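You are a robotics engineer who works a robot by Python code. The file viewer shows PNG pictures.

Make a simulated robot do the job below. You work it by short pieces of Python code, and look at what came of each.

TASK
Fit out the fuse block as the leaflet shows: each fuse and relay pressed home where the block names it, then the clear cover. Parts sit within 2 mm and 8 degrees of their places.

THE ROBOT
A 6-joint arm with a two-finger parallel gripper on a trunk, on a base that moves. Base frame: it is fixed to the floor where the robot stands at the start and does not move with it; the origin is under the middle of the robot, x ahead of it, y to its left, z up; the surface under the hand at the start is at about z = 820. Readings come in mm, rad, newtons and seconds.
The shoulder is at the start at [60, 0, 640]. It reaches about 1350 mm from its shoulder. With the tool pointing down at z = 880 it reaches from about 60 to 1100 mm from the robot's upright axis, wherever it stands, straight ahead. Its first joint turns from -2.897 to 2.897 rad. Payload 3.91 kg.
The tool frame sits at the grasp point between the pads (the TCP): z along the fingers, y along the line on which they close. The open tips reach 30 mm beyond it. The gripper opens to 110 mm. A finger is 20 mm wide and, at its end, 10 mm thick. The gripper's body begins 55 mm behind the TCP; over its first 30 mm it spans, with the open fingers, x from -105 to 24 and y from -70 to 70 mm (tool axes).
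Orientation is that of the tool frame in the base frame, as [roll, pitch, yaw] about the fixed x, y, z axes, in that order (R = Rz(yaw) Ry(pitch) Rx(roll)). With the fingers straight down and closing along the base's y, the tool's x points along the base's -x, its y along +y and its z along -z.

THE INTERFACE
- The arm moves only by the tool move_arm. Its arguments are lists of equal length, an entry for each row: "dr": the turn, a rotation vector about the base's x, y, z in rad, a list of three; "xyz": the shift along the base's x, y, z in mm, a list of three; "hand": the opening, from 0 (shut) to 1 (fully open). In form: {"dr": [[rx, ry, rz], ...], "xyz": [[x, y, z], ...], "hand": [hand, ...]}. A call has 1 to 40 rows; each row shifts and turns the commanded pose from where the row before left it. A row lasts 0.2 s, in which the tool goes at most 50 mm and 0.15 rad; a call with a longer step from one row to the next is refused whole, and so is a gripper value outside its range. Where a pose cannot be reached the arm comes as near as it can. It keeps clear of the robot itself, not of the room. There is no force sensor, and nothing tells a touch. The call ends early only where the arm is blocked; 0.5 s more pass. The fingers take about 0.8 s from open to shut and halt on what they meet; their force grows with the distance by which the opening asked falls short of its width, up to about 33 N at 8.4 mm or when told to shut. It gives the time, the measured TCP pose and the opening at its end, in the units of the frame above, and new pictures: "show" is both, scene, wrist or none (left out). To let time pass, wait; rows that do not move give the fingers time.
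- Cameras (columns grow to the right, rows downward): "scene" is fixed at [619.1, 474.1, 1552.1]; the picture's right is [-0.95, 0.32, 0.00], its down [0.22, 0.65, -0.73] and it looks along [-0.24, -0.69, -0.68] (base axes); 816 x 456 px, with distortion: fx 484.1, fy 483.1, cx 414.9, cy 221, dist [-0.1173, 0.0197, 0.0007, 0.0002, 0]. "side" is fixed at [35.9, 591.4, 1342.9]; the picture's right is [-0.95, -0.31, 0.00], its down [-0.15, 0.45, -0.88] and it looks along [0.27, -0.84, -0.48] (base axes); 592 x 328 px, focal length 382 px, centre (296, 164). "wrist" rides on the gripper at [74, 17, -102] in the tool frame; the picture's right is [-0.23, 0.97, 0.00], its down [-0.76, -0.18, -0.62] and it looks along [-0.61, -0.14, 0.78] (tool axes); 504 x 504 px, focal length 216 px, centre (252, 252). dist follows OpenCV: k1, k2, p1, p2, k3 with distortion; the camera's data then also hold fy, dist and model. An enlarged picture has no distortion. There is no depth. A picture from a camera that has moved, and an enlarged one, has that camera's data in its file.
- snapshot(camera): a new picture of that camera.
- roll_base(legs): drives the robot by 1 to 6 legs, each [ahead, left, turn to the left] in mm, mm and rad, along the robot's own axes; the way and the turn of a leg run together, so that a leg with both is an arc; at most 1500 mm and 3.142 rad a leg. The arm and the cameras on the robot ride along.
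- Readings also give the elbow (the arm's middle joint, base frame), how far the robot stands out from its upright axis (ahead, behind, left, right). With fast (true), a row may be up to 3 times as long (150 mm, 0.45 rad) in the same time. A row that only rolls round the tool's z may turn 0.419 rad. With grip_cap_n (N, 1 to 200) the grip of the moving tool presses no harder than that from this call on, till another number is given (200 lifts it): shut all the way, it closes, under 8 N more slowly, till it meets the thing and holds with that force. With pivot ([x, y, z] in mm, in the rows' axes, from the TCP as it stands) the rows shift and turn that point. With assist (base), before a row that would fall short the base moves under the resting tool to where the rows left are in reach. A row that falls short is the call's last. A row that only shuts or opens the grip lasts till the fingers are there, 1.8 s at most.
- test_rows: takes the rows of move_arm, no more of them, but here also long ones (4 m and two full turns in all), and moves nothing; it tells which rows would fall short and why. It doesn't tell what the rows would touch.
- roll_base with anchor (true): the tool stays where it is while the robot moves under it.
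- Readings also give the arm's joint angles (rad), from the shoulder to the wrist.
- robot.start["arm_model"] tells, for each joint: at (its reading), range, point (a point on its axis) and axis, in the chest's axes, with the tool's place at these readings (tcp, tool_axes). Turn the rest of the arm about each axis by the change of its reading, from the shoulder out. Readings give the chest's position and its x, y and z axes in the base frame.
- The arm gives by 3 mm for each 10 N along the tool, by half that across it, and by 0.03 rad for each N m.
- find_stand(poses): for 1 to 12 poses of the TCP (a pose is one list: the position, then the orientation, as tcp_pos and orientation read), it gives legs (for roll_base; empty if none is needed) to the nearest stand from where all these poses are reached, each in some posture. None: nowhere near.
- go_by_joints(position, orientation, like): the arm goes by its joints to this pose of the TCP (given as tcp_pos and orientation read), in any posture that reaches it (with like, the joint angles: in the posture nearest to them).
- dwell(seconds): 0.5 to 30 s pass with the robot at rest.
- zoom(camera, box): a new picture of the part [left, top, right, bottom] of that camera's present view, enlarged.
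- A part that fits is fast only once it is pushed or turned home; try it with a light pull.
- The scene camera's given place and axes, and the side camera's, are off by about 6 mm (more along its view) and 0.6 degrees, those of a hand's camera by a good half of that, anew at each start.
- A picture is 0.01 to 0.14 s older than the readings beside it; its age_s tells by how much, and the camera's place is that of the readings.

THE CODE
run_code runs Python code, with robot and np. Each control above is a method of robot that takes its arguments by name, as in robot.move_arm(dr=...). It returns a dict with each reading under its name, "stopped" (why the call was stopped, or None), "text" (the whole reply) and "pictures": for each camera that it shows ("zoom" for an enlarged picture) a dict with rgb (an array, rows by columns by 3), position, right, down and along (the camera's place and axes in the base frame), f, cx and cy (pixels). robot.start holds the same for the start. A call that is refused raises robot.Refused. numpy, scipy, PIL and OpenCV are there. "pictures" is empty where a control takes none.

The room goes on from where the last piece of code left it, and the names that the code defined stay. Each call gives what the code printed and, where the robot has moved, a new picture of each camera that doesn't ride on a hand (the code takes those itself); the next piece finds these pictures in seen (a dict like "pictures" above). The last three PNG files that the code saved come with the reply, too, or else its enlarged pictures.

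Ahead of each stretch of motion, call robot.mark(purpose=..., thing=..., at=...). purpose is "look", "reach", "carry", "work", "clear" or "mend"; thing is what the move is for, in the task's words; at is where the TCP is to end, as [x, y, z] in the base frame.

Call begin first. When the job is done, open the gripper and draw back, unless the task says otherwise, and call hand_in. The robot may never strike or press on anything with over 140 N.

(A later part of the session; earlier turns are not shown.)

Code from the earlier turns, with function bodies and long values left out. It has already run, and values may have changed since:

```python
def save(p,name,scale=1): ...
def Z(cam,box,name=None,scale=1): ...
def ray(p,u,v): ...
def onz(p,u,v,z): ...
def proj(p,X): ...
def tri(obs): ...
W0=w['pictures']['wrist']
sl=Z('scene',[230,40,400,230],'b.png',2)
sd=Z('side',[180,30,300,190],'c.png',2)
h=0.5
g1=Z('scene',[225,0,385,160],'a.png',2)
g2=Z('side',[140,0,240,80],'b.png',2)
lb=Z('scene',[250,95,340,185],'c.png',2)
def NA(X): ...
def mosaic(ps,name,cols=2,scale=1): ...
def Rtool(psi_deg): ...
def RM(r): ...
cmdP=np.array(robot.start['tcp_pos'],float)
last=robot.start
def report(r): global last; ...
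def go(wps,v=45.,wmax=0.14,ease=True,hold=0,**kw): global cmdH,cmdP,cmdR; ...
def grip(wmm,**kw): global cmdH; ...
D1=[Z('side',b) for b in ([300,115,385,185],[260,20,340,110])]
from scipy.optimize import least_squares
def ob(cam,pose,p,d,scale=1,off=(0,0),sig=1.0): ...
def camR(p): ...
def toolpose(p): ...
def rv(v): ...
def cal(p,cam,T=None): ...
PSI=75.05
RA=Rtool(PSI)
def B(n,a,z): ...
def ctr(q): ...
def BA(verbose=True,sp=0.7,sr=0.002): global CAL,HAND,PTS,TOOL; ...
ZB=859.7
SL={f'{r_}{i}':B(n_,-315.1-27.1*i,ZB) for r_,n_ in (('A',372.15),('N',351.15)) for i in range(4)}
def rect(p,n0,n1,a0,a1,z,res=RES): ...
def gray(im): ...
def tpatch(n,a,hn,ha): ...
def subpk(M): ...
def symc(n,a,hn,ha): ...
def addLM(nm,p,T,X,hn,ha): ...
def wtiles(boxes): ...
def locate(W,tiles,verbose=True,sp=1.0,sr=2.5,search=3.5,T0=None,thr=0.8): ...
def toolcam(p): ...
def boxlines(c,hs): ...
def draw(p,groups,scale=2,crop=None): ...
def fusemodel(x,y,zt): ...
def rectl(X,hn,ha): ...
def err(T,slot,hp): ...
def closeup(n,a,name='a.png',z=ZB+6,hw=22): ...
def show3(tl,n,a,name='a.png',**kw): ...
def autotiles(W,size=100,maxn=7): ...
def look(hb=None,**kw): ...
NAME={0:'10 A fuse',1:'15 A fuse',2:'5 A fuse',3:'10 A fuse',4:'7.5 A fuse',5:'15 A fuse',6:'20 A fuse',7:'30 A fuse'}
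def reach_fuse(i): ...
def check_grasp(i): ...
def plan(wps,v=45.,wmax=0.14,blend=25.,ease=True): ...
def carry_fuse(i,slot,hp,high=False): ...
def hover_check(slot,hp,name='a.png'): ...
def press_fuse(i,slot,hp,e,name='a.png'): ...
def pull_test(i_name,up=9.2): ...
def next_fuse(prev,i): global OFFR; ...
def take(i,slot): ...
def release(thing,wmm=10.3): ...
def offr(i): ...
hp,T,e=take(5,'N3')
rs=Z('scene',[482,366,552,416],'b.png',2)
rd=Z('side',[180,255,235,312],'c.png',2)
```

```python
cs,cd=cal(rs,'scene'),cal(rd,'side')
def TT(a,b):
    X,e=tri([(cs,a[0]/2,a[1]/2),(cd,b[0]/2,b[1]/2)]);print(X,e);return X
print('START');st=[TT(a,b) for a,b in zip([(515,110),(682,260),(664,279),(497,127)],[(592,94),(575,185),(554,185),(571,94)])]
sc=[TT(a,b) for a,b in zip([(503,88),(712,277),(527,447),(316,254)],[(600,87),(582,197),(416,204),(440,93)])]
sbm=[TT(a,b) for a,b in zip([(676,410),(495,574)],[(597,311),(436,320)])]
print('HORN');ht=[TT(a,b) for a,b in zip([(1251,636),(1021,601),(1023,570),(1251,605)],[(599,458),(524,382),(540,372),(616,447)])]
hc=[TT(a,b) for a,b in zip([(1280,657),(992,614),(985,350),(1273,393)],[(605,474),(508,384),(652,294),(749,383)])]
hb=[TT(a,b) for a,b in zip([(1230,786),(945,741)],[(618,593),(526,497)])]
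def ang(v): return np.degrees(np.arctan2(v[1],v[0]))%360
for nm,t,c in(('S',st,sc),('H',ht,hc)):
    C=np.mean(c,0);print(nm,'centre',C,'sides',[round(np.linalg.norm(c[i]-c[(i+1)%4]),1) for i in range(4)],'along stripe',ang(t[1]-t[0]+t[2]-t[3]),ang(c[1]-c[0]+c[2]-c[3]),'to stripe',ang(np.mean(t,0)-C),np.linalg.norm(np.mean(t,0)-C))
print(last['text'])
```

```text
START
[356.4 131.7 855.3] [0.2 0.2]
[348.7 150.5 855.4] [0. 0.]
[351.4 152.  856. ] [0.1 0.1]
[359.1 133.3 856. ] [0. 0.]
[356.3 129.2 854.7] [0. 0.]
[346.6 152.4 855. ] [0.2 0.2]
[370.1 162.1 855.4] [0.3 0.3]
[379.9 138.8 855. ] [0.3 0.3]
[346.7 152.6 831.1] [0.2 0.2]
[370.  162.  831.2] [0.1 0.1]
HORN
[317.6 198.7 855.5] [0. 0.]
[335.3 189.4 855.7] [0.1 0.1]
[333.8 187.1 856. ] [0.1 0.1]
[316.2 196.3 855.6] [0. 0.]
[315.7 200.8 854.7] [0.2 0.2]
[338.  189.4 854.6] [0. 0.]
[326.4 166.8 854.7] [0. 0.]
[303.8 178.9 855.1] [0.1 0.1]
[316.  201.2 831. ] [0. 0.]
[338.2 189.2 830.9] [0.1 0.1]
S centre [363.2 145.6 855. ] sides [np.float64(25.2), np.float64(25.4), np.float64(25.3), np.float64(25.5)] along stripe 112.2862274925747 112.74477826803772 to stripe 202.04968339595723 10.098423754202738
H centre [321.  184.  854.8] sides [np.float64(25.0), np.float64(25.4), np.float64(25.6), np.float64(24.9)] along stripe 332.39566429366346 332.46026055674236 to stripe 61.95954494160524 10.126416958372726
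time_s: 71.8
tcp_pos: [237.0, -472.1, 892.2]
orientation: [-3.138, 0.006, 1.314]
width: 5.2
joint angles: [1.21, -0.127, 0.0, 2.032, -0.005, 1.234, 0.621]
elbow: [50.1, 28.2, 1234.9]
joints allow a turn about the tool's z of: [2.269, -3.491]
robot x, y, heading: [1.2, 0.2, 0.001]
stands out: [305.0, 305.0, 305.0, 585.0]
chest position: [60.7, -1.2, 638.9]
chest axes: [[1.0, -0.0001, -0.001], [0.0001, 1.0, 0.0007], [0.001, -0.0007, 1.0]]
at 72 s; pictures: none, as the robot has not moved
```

```python
def hx(o1,d1,o2,d2):
    t=np.linalg.solve(np.stack([d1[:2],-d2[:2]],1),(o2-o1)[:2]);return o1+t[0]*d1
c1=cal(g1,'scene');c2=cal(sd,'side');c3=cal(D1[1],'side')
for uv in((520,0),(548,150),(655,620),(668,680)):
    print(NA(hx(*ray(c1,uv[0]/2,uv[1]/2),*ray(c2,707/2,40/2))),NA(hx(*ray(c1,uv[0]/2,uv[1]/2),*ray(c3,355/2,60/2))))
csl=cal(sl,'scene');cl=cal(lb,'scene');cw0=cal(W0,'wrist',TOOL[0])
X,e_=tri([(cl,812/2,183/2),(c2,512/2,149/2),(cw0,249/2,505/2)]);print('leaf TL',NA(X),e_)
k1=Z('scene',[285,15,345,75],'a.png',1.5);k2=Z('side',[275,25,335,85],'b.png',2)
for n,(u,v,z) in dict(tabcorner=(637,276,820),tabback=(592,445,820),lampA=(716,466,855.6),lampB=(813,452,855.6),lampC=(826,499,855.6),lampD=(728,516,855.6),pin=(795,614,820)).items():
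    print(n,NA(onz(cl,u*h,v*h,z)))
P0,R0=TOOL[0]
def intool(p,u,v,y):
    o,d=ray(p,u,v);o=R0.T@(o-P0);d=R0.T@d;return o+d*(y-o[1])/d[1]
cg2=cal(g2,'side')
for y in(0,25,40):
    print(y,[intool(c1,u/2,v/2,y) for u,v in((435,360),(448,465),(600,608),(698,540),(443,230),(1198,252),(1143,330))])
    print(y,[intool(cg2,u/2,v/2,y) for u,v in((268,105),(395,296),(925,35),(890,96))])
lz=Z('scene',[268,128,318,165],'c.png',2)
```

```text
[ 799.9 -646.6 1167.8] [ 799.4 -644.8 1168.3]
[ 803.5 -651.4 1100. ] [ 803.  -649.5 1100.6]
[ 801.1 -648.2  855.7] [ 800.6 -646.4  856.7]
[ 801.3 -648.5  819.3] [ 800.8 -646.7  820.4]
leaf TL [ 646.9 -211.9 1084.1] [1.  1.2 0.7]
tabcorner [ 793.2 -631.3  820. ]
tabback [ 792.1 -540.5  820. ]
lampA [ 742.1 -471.8  855.6]
lampB [ 717.5 -477.1  855.6]
lampC [ 711.3 -454.3  855.6]
lampD [ 735.8 -447.8  855.6]
pin [ 725.3 -454.3  820. ]
0 [array([-104.7,    0. , -103.4]), array([-108.4,    0. ,  -74.7]), array([-78.5,   0. , -26.9]), array([-48.,   0., -43.]), array([ -94.6,    0. , -136.2]), array([ 101.7,    0. , -106.4]), array([ 84.4,   0. , -86.3])]
0 [array([-124.1,    0. ,  -86.2]), array([-90.5,   0. , -34.1]), array([  90.5,    0. , -111.2]), array([ 78.5,   0. , -95.4])]
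25 [array([-103.3,   25. , -113.7]), array([-106.9,   25. ,  -86. ]), array([-78.1,  25. , -39.9]), array([-48.7,  25. , -55.4]), array([ -93.6,   25. , -145.3]), array([  95.6,   25. , -116.5]), array([ 79. ,  25. , -97.1])]
25 [array([-105. ,   25. ,  -89.5]), array([-72.5,  25. , -39. ]), array([ 103.1,   25. , -113.8]), array([ 91.4,  25. , -98.4])]
40 [array([-102.5,   40. , -119.9]), array([-106.1,   40. ,  -92.8]), array([-77.8,  40. , -47.7]), array([-49.1,  40. , -62.8]), array([ -93. ,   40. , -150.8]), array([  92. ,   40. , -122.6]), array([  75.7,   40. , -103.7])]
40 [array([-93.5,  40. , -91.5]), array([-61.6,  40. , -41.9]), array([ 110.6,   40. , -115.3]), array([  99.2,   40. , -100.3])]
at 72 s; pictures: a.png, b.png, c.png
```

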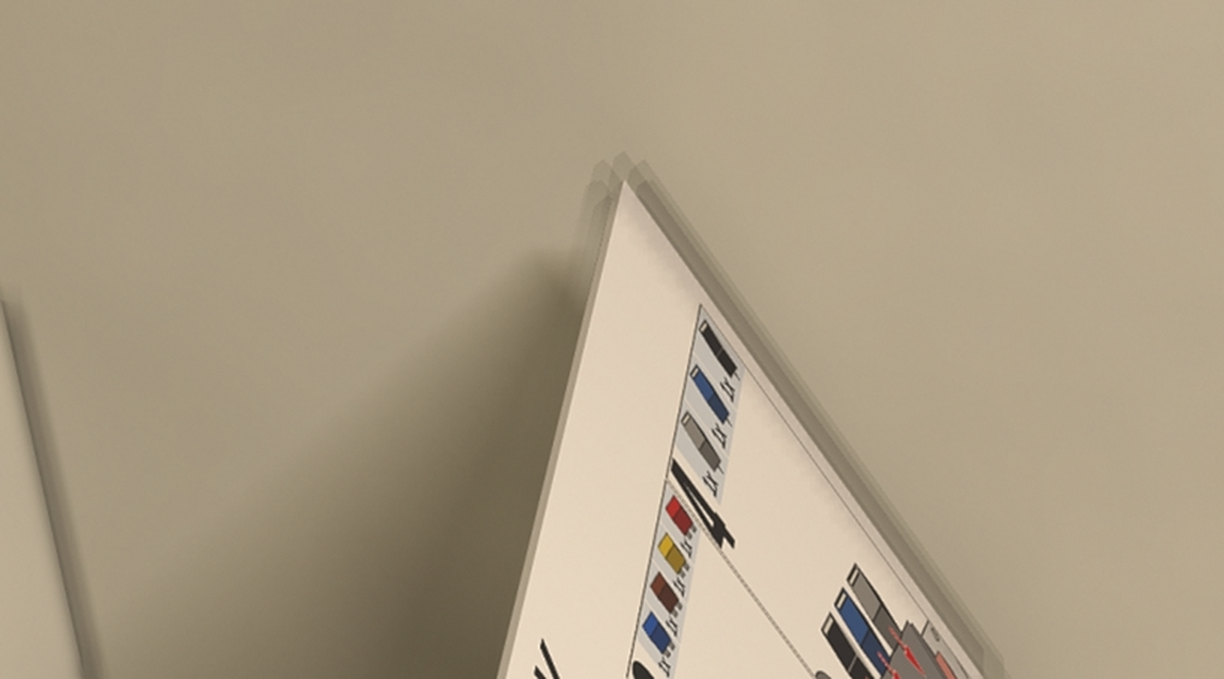

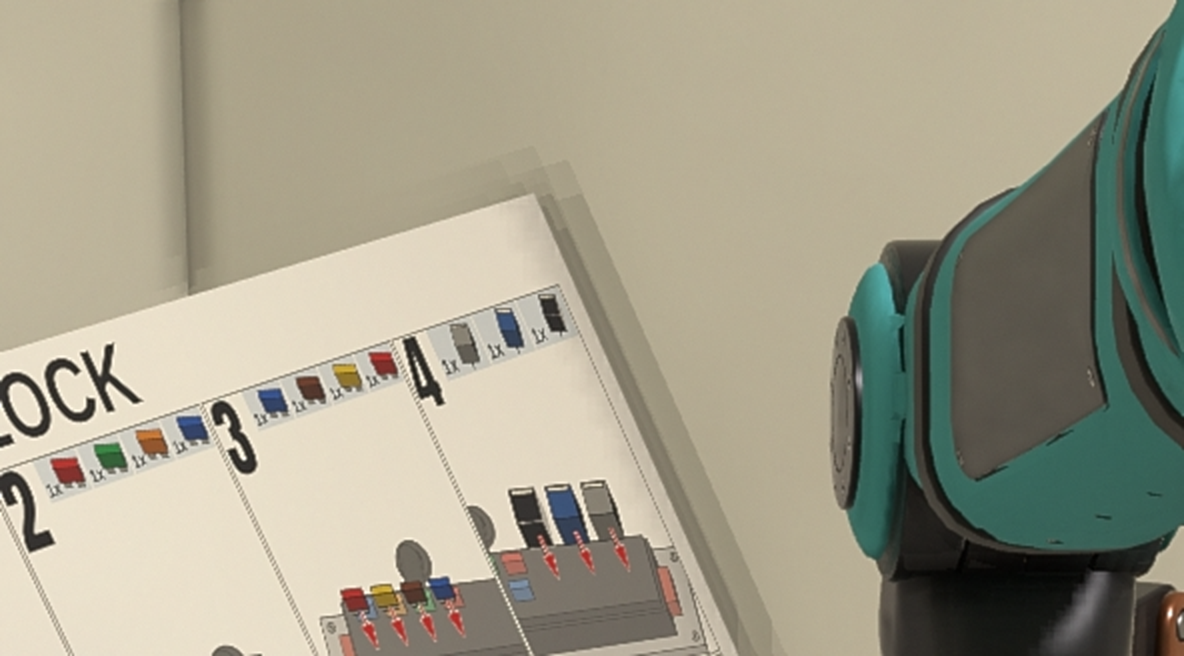

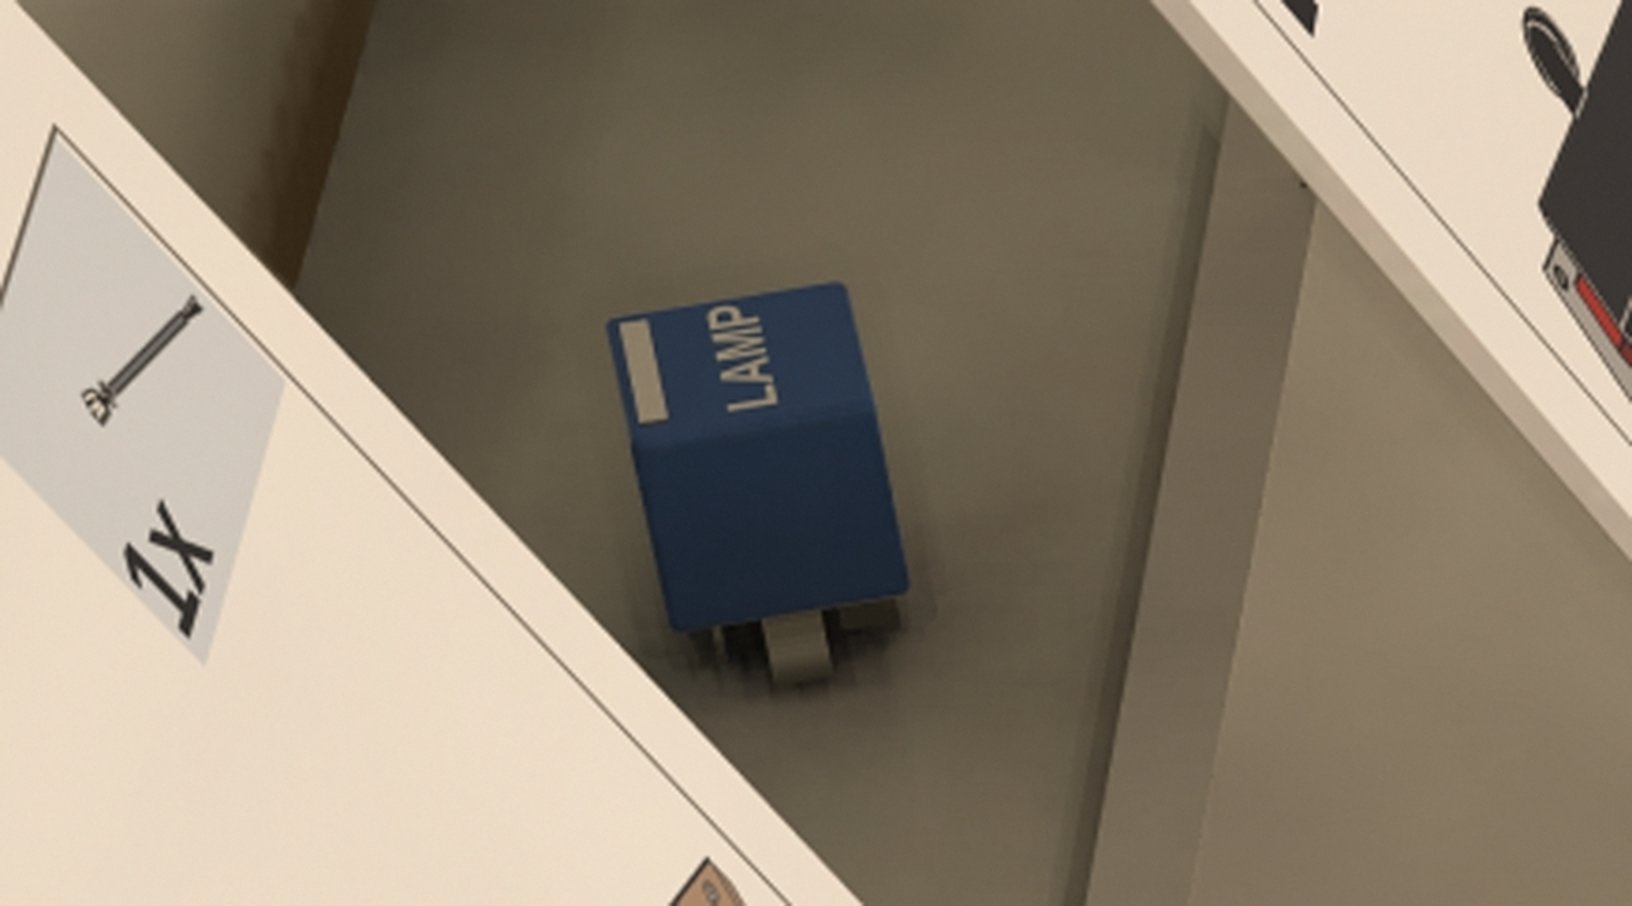

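```python
AM=robot.start['arm_model']
def FK(q,chestP,chestR):
    pts=[np.array(x,float) for x in AM['point']];ax=[np.array(x,float) for x in AM['axis']]
    Tm=np.eye(4);out=[]
    for i in range(7):
        out.append((chestP+chestR@(Tm[:3,:3]@pts[i]+Tm[:3,3]),chestR@Tm[:3,:3]@ax[i]))
        if np.linalg.norm(ax[i])>0:
            Ri=rv(ax[i]/np.linalg.norm(ax[i])*(q[i]-AM['at'][i]));M=np.eye(4);M[:3,:3]=Ri;M[:3,3]=pts[i]-Ri@pts[i];Tm=Tm@M
    tcp=chestP+chestR@(Tm[:3,:3]@np.array(AM['tcp'])+Tm[:3,3]);Rt=chestR@Tm[:3,:3]@np.array(AM['tool_axes']).T
    return out,tcp,Rt
def FKr(r): return FK(r['joint angles'],np.array(r['chest position']),np.array(r['chest axes']).T)
J,tc,Rt=FKr(robot.start);print(tc,TOOL[0][0],J[5][0],J[3][0])
Wc=TOOL[0][0]-205*TOOL[0][1][:,2];ax=-J[4][1]/np.linalg.norm(J[4][1])
def skew(p,u,v,Wc,ax):
    o,d=ray(p,u,v);t=np.linalg.lstsq(np.stack([ax,-d],1),o-Wc,rcond=None)[0];return t[0],np.linalg.norm(Wc+t[0]*ax-o-t[1]*d)
print('wrist px',proj(c1,Wc)*2)
for u,v in((590,10),(640,75),(700,112),(770,124),(840,105),(905,65),(950,98),(1000,120),(1003,132),(1070,151),(1200,177),(1400,212),(1632,254)):
    print((u,v),np.round(skew(c1,u/2,v/2,Wc,ax),1))
f1=Z('scene',[405,30,565,120],'a.png',2);f2=Z('side',[315,20,415,100],'b.png',2)
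print(AM['point'][4],AM['point'][5],AM['axis'][4])
```

```text
[ 542.9 -233.5 1153.5] [ 545.1 -234.9 1151.4] [ 542.4 -233.4 1358.5] [  60.7   -0.7 1234.4]
wrist px [[772.8 -97.9]]
(590, 10) [-43.5  32.1]
(640, 75) [-29.7  44.7]
(700, 112) [-13.8  50.5]
(770, 124) [ 4.1 50. ]
(840, 105) [21.1 42.5]
(905, 65) [36.2 30.4]
(950, 98) [48.3 35.9]
(1000, 120) [61.4 38.6]
(1003, 132) [62.5 41.2]
(1070, 151) [79.8 42.5]
(1200, 177) [113.   42.6]
(1400, 212) [163.9  41.5]
(1632, 254) [223.1  40.5]
[147.9, -72.2, 666.3] [479.3, -232.6, 719.9] [0.8907, -0.4311, 0.1442]
at 72 s; pictures: a.png, b.png
```

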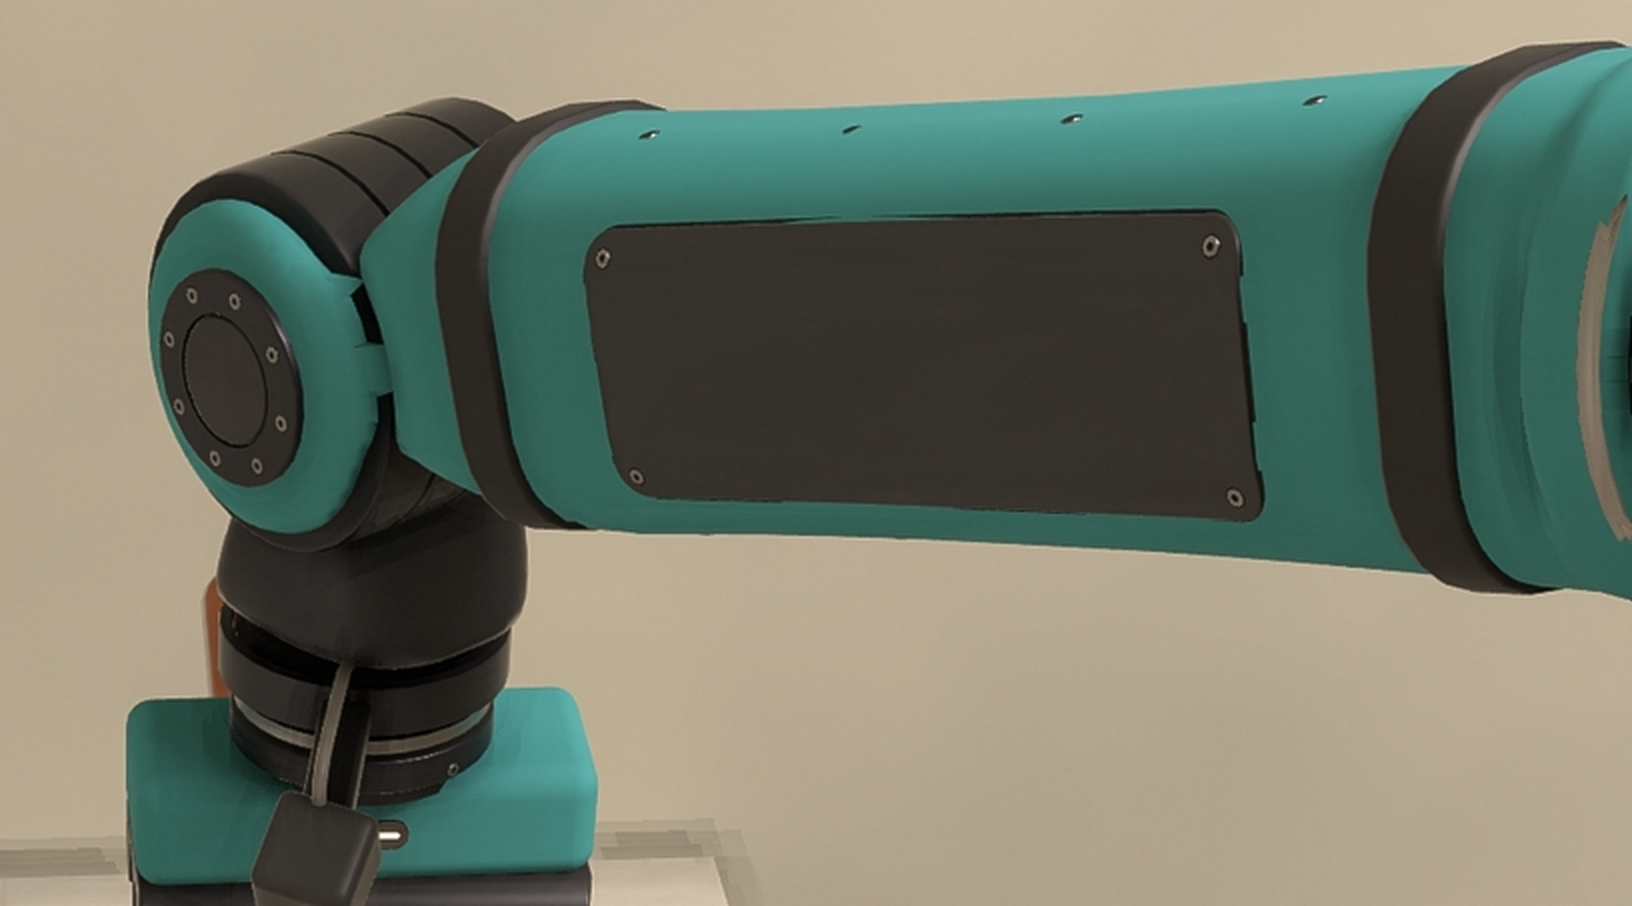

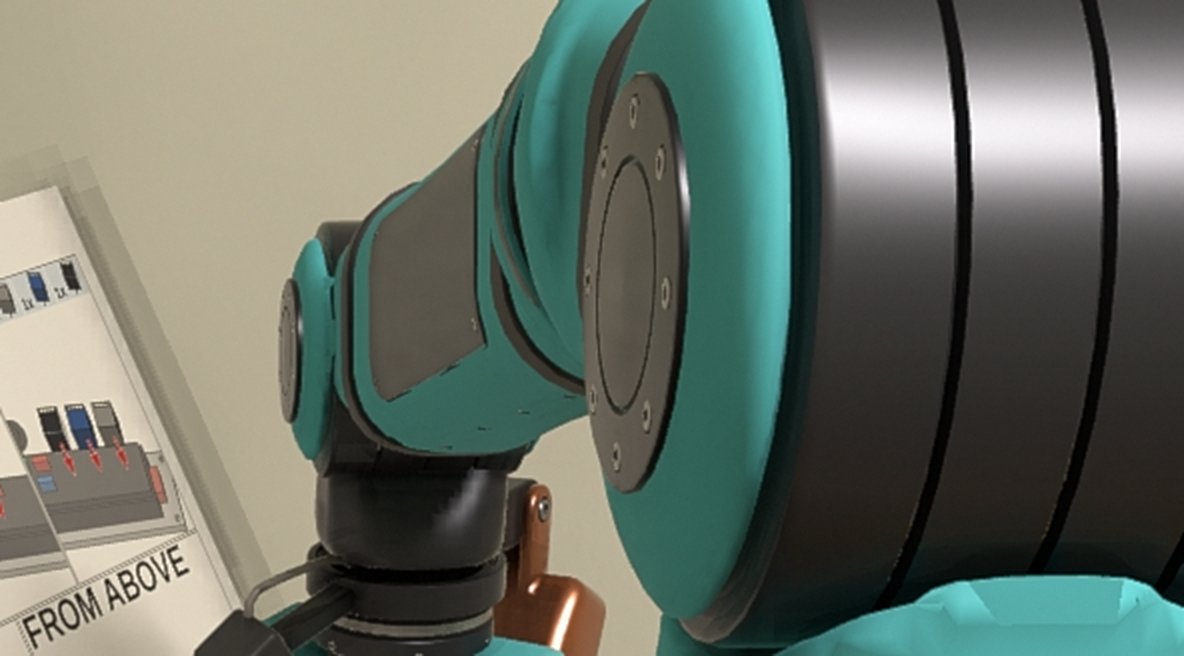

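```python
dz=pull_test(NAME[5])
assert dz<1.0
release(NAME[5])
RS={'S':(np.array([363.2,145.6,855.6]),292.4),'H':(np.array([321.0,184.0,855.6]),152.3)}
def turnpath(p0,p1,psi0,psi1,z,n=4,hand=None,v=45):
    W=[]
    for k in range(1,n+1):
        P=p0+(p1-p0)*k/n;P[2]=z;W.append((P,Rtool(psi0+(psi1-psi0)*k/n),hand if k==1 else None,v))
    return W
g=RS['S'][0]+[0,0,16]-np.array([-1.5,1.5,0.7]);p0=cmdP.copy()
wps=[(p0+[0,0,18],None,None,14),(p0+B(0,8,42),Rtool(PSI+4),None,25)]+turnpath(p0+B(0,8,42),g+[0,-6,0],PSI+4,RS['S'][1]-3,950,4,42/110)+[(g+[0,0,45],Rtool(RS['S'][1]),None,25)]
rows,_=plan(wps,wmax=0.147);print(len(rows['dr']),robot.test_rows(**rows)['text'])
robot.mark(purpose='reach',thing='START relay',at=(RS['S'][0]+[0,0,16]).tolist())
r=go(wps,wmax=0.147,hold=1);print(r['joint angles']);R6=r
W6=robot.snapshot(camera='wrist')['pictures']['wrist'];save(W6,'a.png',2)
Wz6=Z('wrist',[200,160,310,270],'b.png',2)
```

```text
t 72.5 tcp [237.1, -472.2, 892.3] err [-2.3  2.5 -1.5] rot mrad [-0.8  5.   1.1] w 5.2 
  rose under the pull by 0.1
t 73.3 tcp [235.6, -471.3, 895.4] err [-3.8  3.4  1.6] rot mrad [-5.  -3.4  2.1] w 10.3 
30 every row is in reach
t 80.4 tcp [362.3, 145.7, 916.6] err [-2.4  1.6  0.7] rot mrad [ 1.2 -0.2 -4.2] w 41.9 
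[-0.45, -0.436, 0.0, 2.227, -0.002, 1.349, -1.508]
at 80 s; pictures: scene, side, a.png, b.png
```

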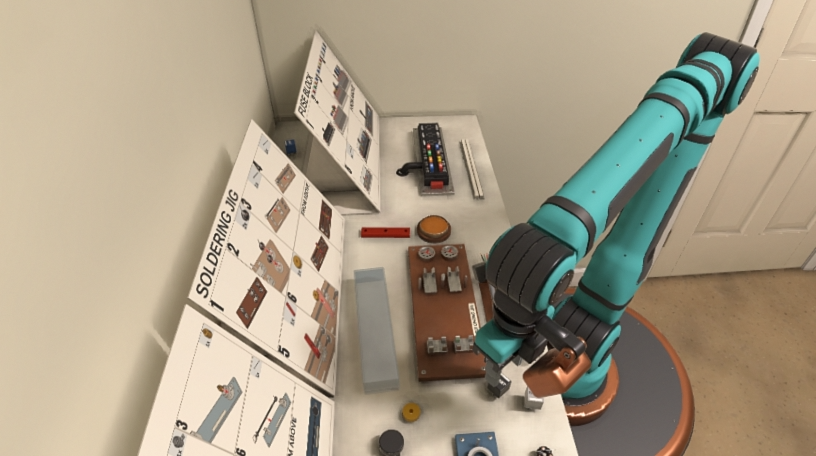

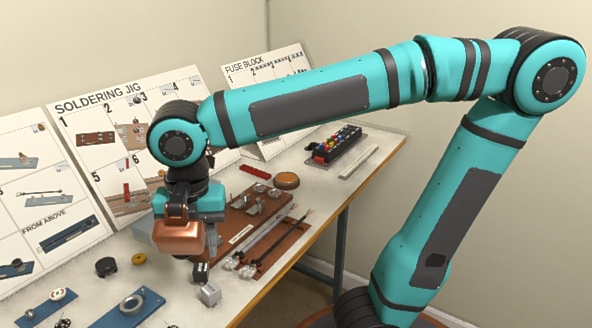

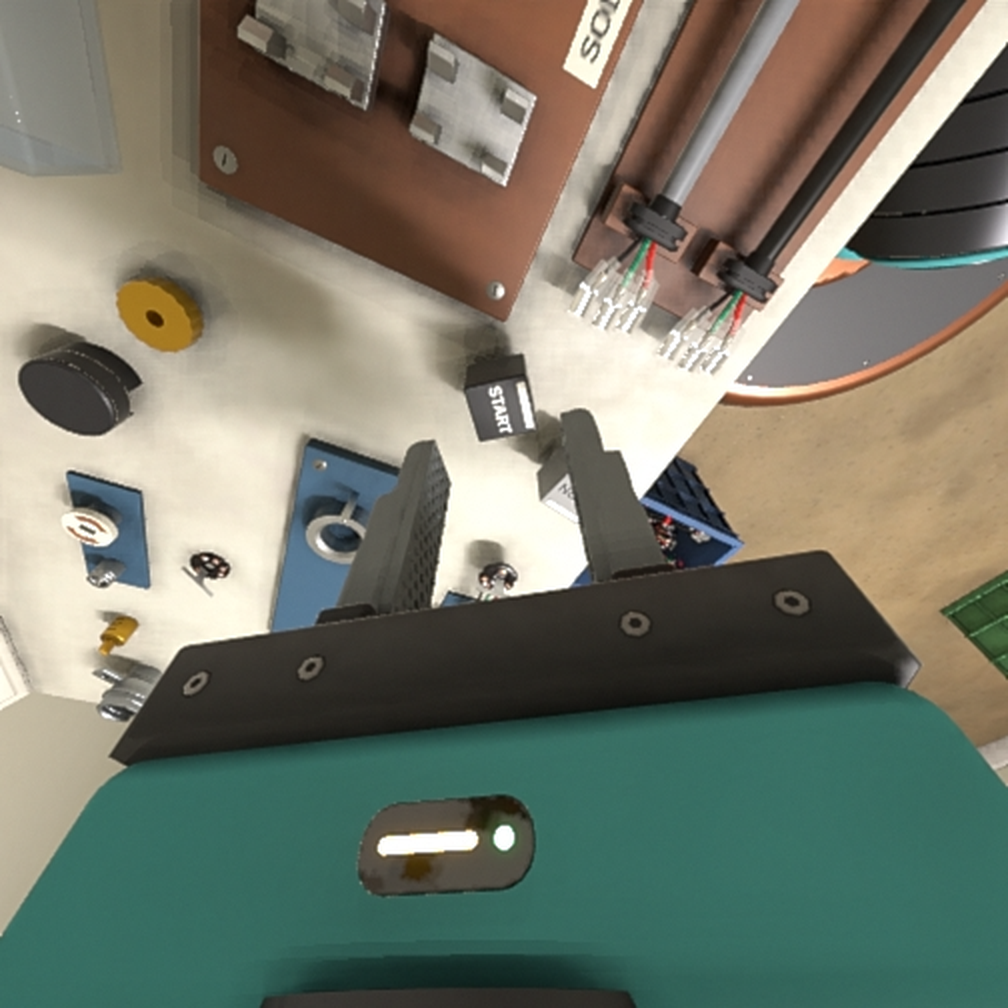

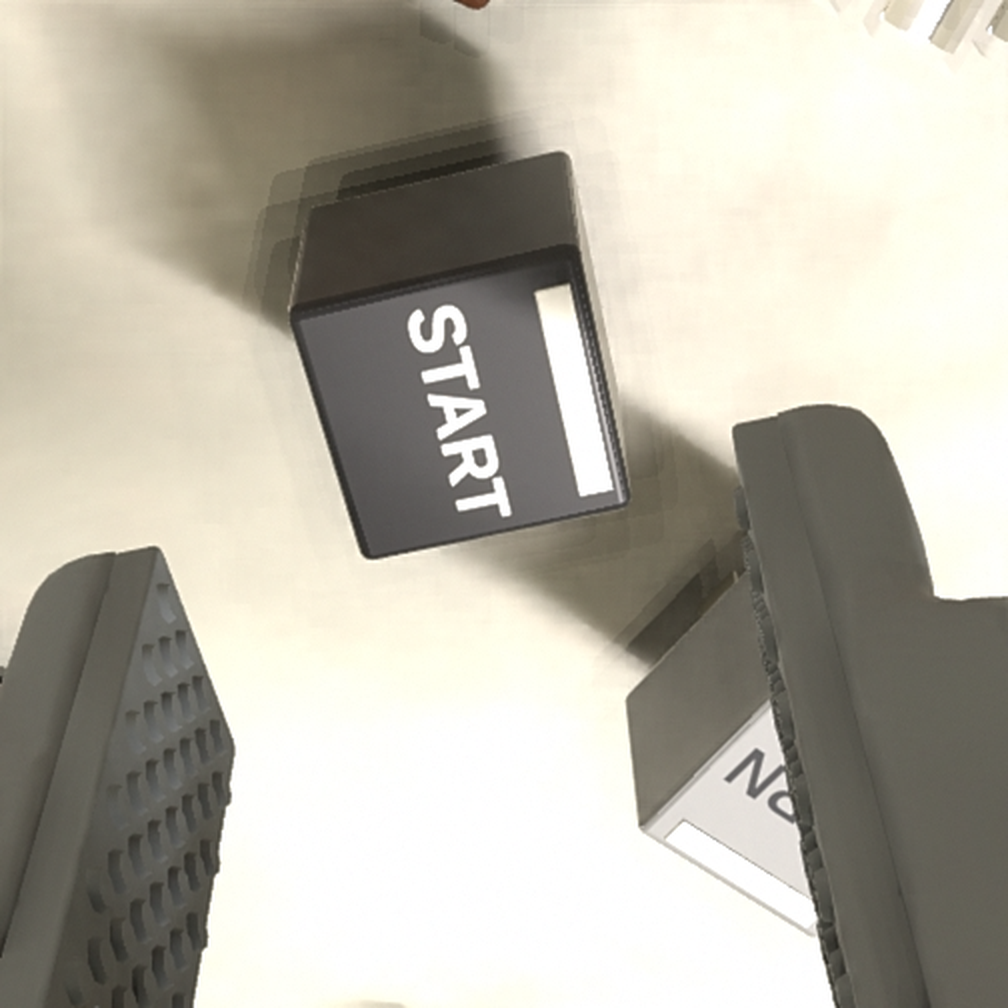

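```python
cw=cal(Wz6,'wrist');P6,Rr6=toolpose(Wz6)
q=[onz(cw,u/2,v/2,855.6) for u,v in((570,284),(613,490),(580,496),(535,291))];print(q,np.mean(q,0),np.mean(st,0))
q=[onz(cw,u/2,v/2,854.8) for u,v in((580,250),(631,503),(366,560),(288,316))];print(np.mean(q,0),Rr6.T@(np.mean(q,0)-P6),P6)
Z('wrist',[290,215,400,325],'a.png',1.5)
fa=Z('side',[135,75,295,165],'b.png',2.5);fb=Z('side',[130,160,250,290],'c.png',2.5)
Wz6b=[Z('wrist',b) for b in ([70,40,170,140],[205,100,305,200],[30,110,130,210],[0,0,110,110])]
```

```text
[array([355.6, 131.9, 855.6]), array([348. , 150.6, 855.6]), array([350.9, 151.7, 855.6]), array([358.5, 133. , 855.6])] [353.3 141.8 855.6] [353.9 141.8 855.7]
[362.4 145.5 854.8] [-0.3 -0.3 61.5] [362.2 145.2 916.3]
at 80 s; pictures: a.png, b.png, c.png
```

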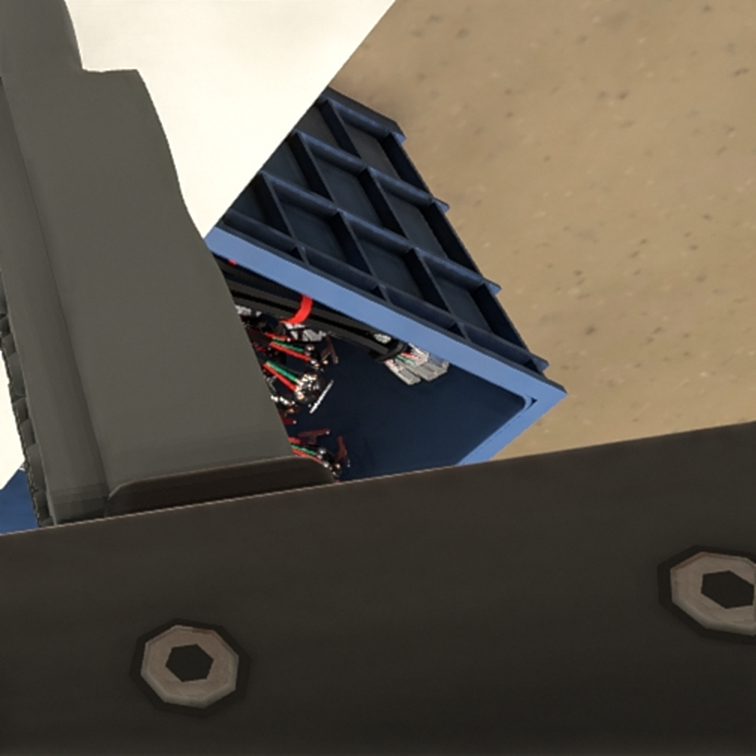

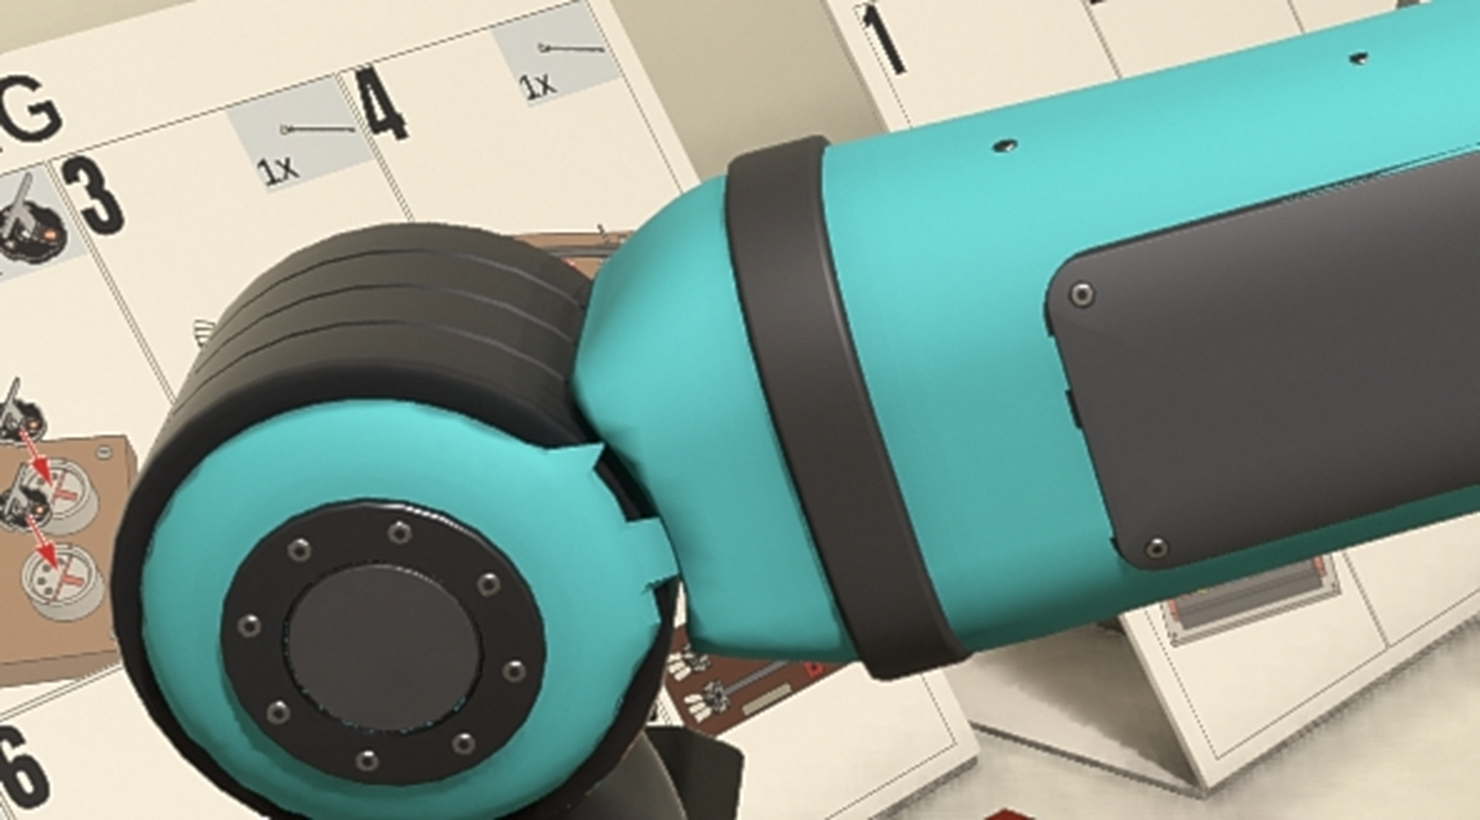

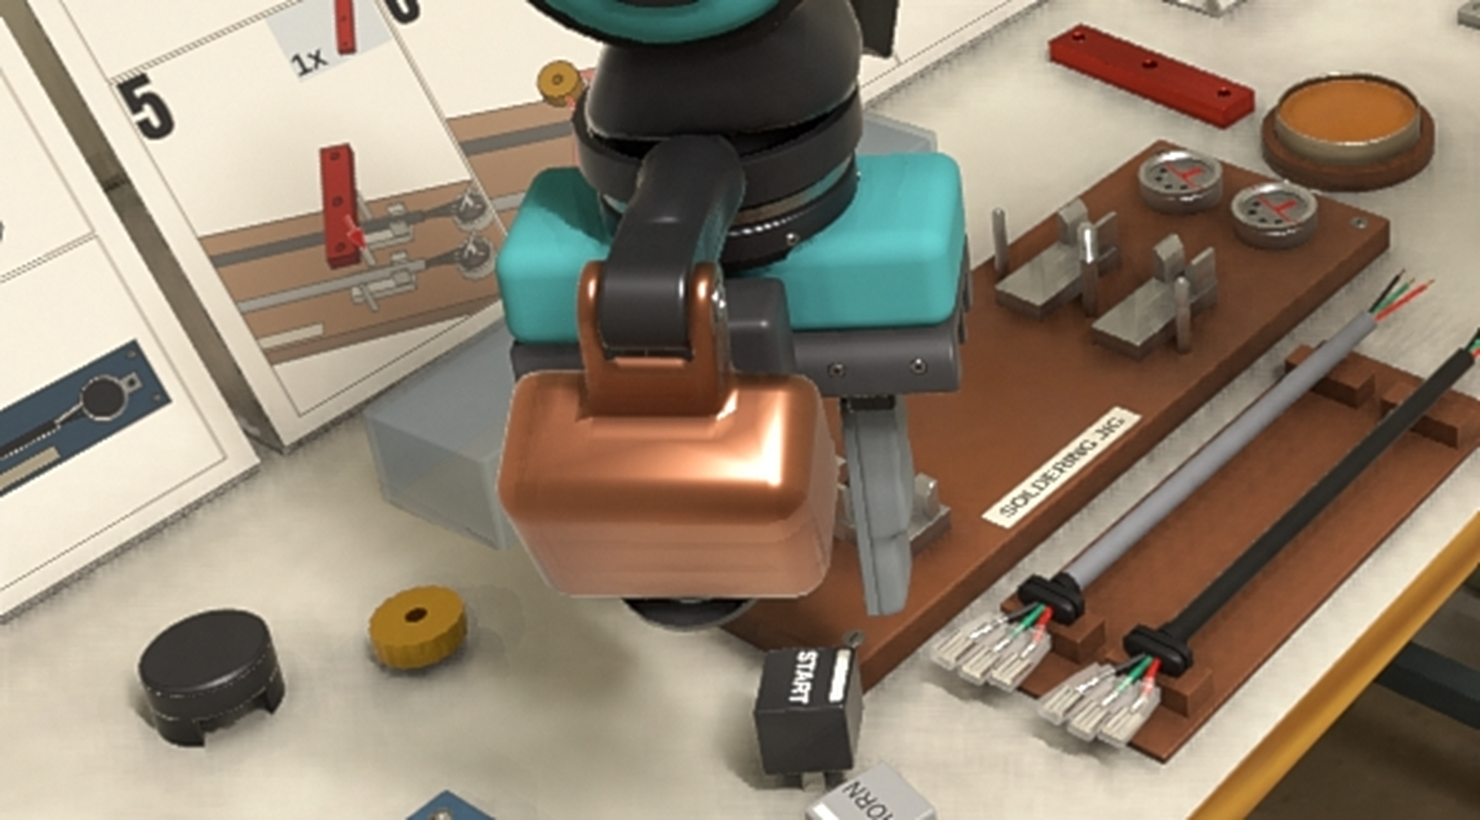

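```python
cfa=cal(fa,'side');J6,tc6,Rt6=FKr(R6);Wc6=P6-205*Rr6[:,2];ax6=-J6[4][1]/np.linalg.norm(J6[4][1])
print('wrist px',proj(cfa,Wc6)*2.5,'FK',tc6,J6[5][0],Wc6)
for u,v in((830,146),(1100,78),(1400,5),(975,650),(1200,588),(1480,513),(735,158),(820,136),(885,680),(968,658),(112,600),(700,652)): print((u,v),np.round(skew(cfa,u/2.5,v/2.5,Wc6,ax6),1))
r=go([(cmdP+[0.2,0.2,-30],None,None,18),(cmdP+[0.3,0.3,-44.8],None,None,8)],hold=1)
r=grip(0);R7=r
W7=robot.snapshot(camera='wrist')['pictures']['wrist'];print(toolpose(W7)[0])
RB=[195,175,315,295]
Wz7=Z('wrist',RB,'a.png',2);d7=Z('side',[175,235,235,300],'b.png',2)
```

```text
wrist px [[423.8 526.1]] FK [359.7 147.2 917.4] [ 359.   147.5 1122.4] [ 362.1  145.3 1121.3]
(830, 146) [81.1 42.4]
(1100, 78) [126.   42.1]
(1400, 5) [176.   41.4]
(975, 650) [81.5 42.4]
(1200, 588) [120.1  41.9]
(1480, 513) [168.   41.7]
(735, 158) [65.9 44.3]
(820, 136) [80.  44.3]
(885, 680) [65.9 43.4]
(968, 658) [80.1 43.4]
(112, 600) [-52.    1.2]
(700, 652) [37.7 31.3]
t 81.8 tcp [363.7, 144.8, 872.1] err [-1.3  0.4  1. ] rot mrad [-1.5  1.1 -4.2] w 41.9 
t 82.4 tcp [363.4, 145.2, 872.2] err [-1.6  0.8  1.1] rot mrad [ 0.3  1.9 -4.2] w 24.6 
[363.  145.6 871.6]
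at 82 s; pictures: scene, side, a.png, b.png
```

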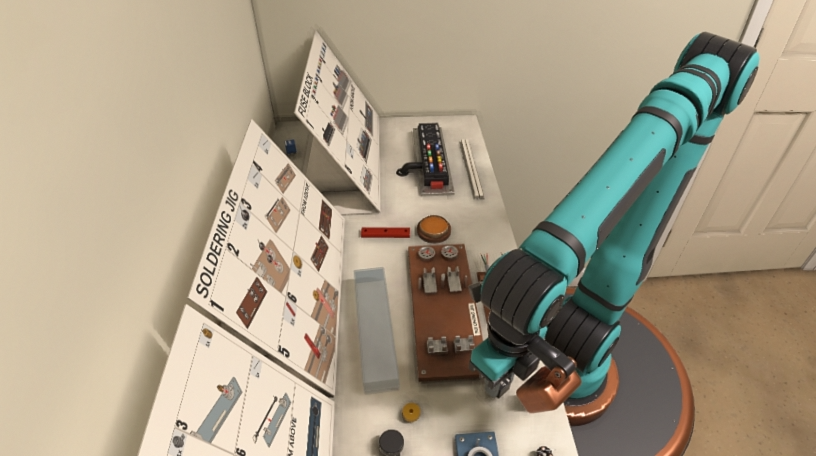

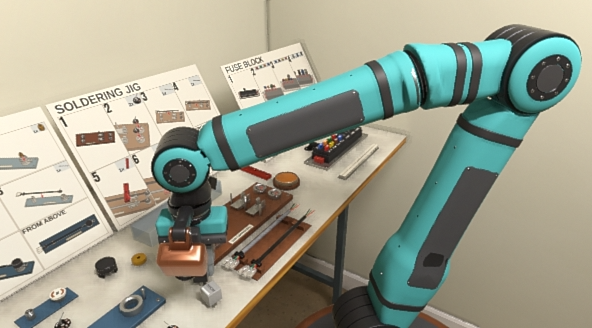

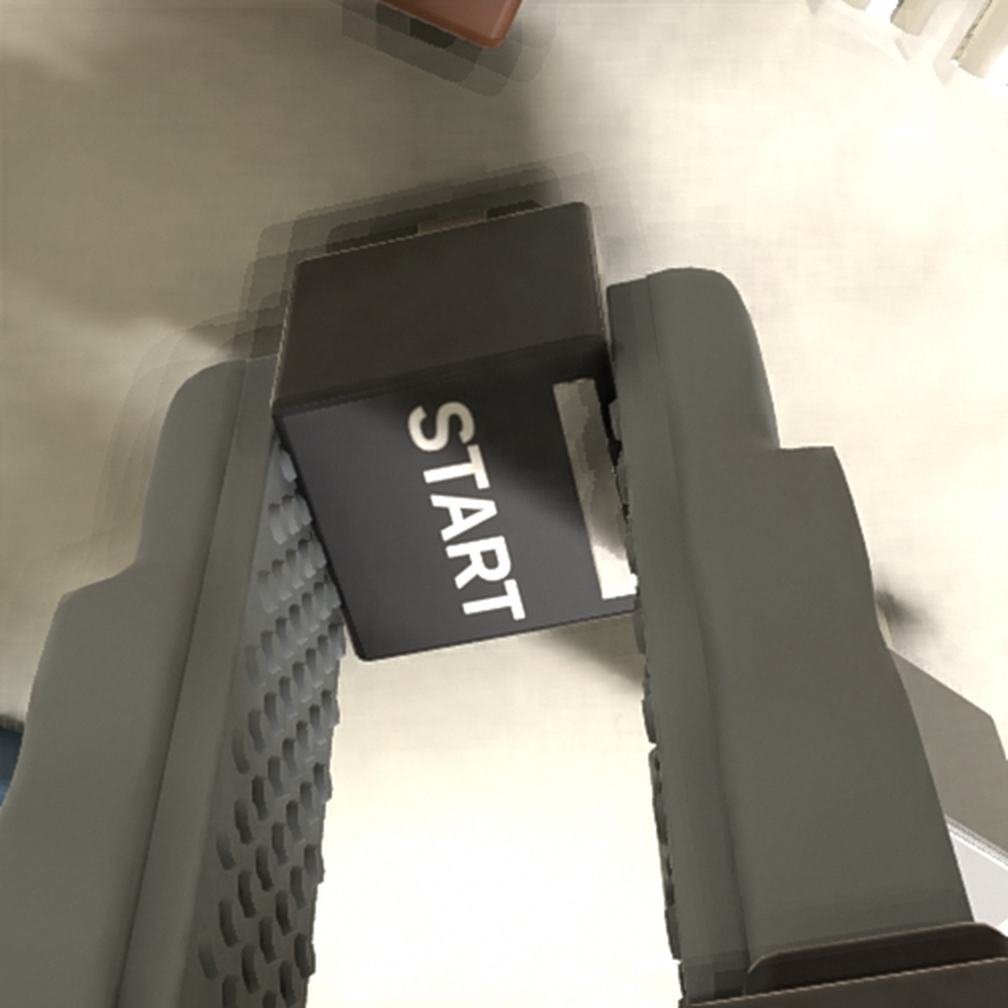

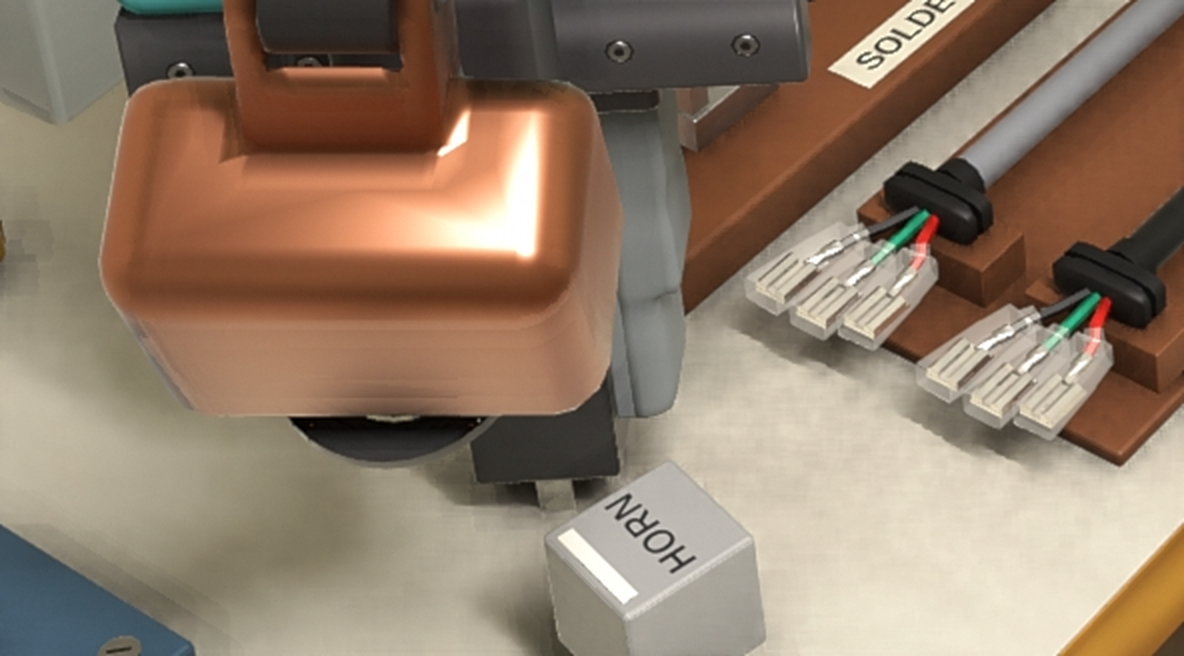

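```python
def relaypts(x):  # x,y,ztop,rx,ry,rz in the tool frame
    R=rv(np.array(x[3:])/1000);c=np.array(x[:3]);return lambda l:c+R@np.array(l,float)
def fitrelay(p,obs,scale=2,z0=16,sz=0.6):
    pt=toolcam(p)
    def res(x):
        f=relaypts(x);out=[]
        for l,(u,v) in obs: out+=list(proj(pt,f(l))[0]-np.array([u,v])/scale)
        return np.concatenate([out,[(x[2]-z0)/sz,x[3]/15,x[4]/30,x[5]/10]])
    s=least_squares(res,[0,0,z0,0,0,0]);print('relay in hand',s.x,'res',np.round(s.fun[:-4],1));return s.x
pt=toolcam(Wz7)
for uv,z in(((272,414),16.6),((608,340),16.6),((363,661),16.6),((299,263),40.6),((585,201),40.6),((419,222),51),((486,211),51),((554,385),16),((603,599),16),((593,378),16)): print(onz(pt,uv[0]/2,uv[1]/2,z))
def carry_relay(name,k,psi0,hp,OFFB,z=950,first=None):
    tgt=SL[k]+B(-hp[1],-hp[0],hp[2]+35.3+3.5)-OFFB;p0=cmdP.copy()
    robot.mark(purpose='carry',thing=name,at=(SL[k]+[0,0,hp[2]+25]).tolist())
    d=tgt-p0;d[2]=0;u=d/np.linalg.norm(d)
    a_=p0+[0,0,20];b_=p0+u*8;b_[2]=z-12;c_=tgt-u*12;c_[2]=z
    s_=np.sign(PSI-psi0)
    wps=[(a_,None,None,16),(b_,Rtool(psi0+5*s_),None,30)]+turnpath(b_,c_,psi0+5*s_,PSI,z,4)+[(tgt+[0,0,z-tgt[2]-12],RA,None,20),(tgt+[0,0,8],None,None,15),(tgt,None,None,8)]
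    rows,_=plan(wps,wmax=0.147);print(len(rows['dr']),robot.test_rows(**rows)['text'])
    return go(wps,wmax=0.147,hold=2)
hp=np.array([0.,0.,16.])
r=carry_relay('START relay','S',RS['S'][1],hp,B(-2.3,1.0,0.9),z=955)
T,tl=look(RB);e=err(T,SL['S'],[hp[0],hp[1],hp[2]+35.3])
save(tl[0],'a.png',2)
ps=closeup(362,-434,z=ZB+15,hw=26);mosaic(ps,'b.png',1,1.5)
```

```text
[ 11.6 -12.6  16.6]
[12.1 13.2 16.6]
[-13.  -12.3  16.6]
[ 12.  -12.3  40.6]
[12.1 12.6 40.6]
[ 8.7 -2.8 51. ]
[ 8.4  3.3 51. ]
[ 9.6  8.7 16. ]
[-10.7   8.5  16. ]
[ 9.5 11.6 16. ]
33 every row is in reach
t 89.9 tcp [238.4, -512.8, 916.1] err [-1.4  1.2  2.5] rot mrad [1.4 1.3 1.1] w 24.6 
loc: 29 marks ['Al1', 'Al2', 'Al3', 'Hf', 'Hl', 'Hn', 'Hr', 'Nl0', 'Nl1', 'Nl2', 'Nl3', 'Sb', 'Sl', 'Sn'] rms 0.95 d [ 0.2 -0.4  0.8 -2.7 -0.5  0.9] sd [0.13, 0.1, 0.1, 1.57, 2.3, 0.4]
  tool [363.32, -434.26, 915.38] rot [-1.9  1.8  1.5] true-cmd [-1.   0.5  1.8]
  slot - tip (n,a,z): [-1.27, 0.63, -4.38]
b.png tile 816 453
at 90 s; pictures: scene, side, a.png, b.png
```

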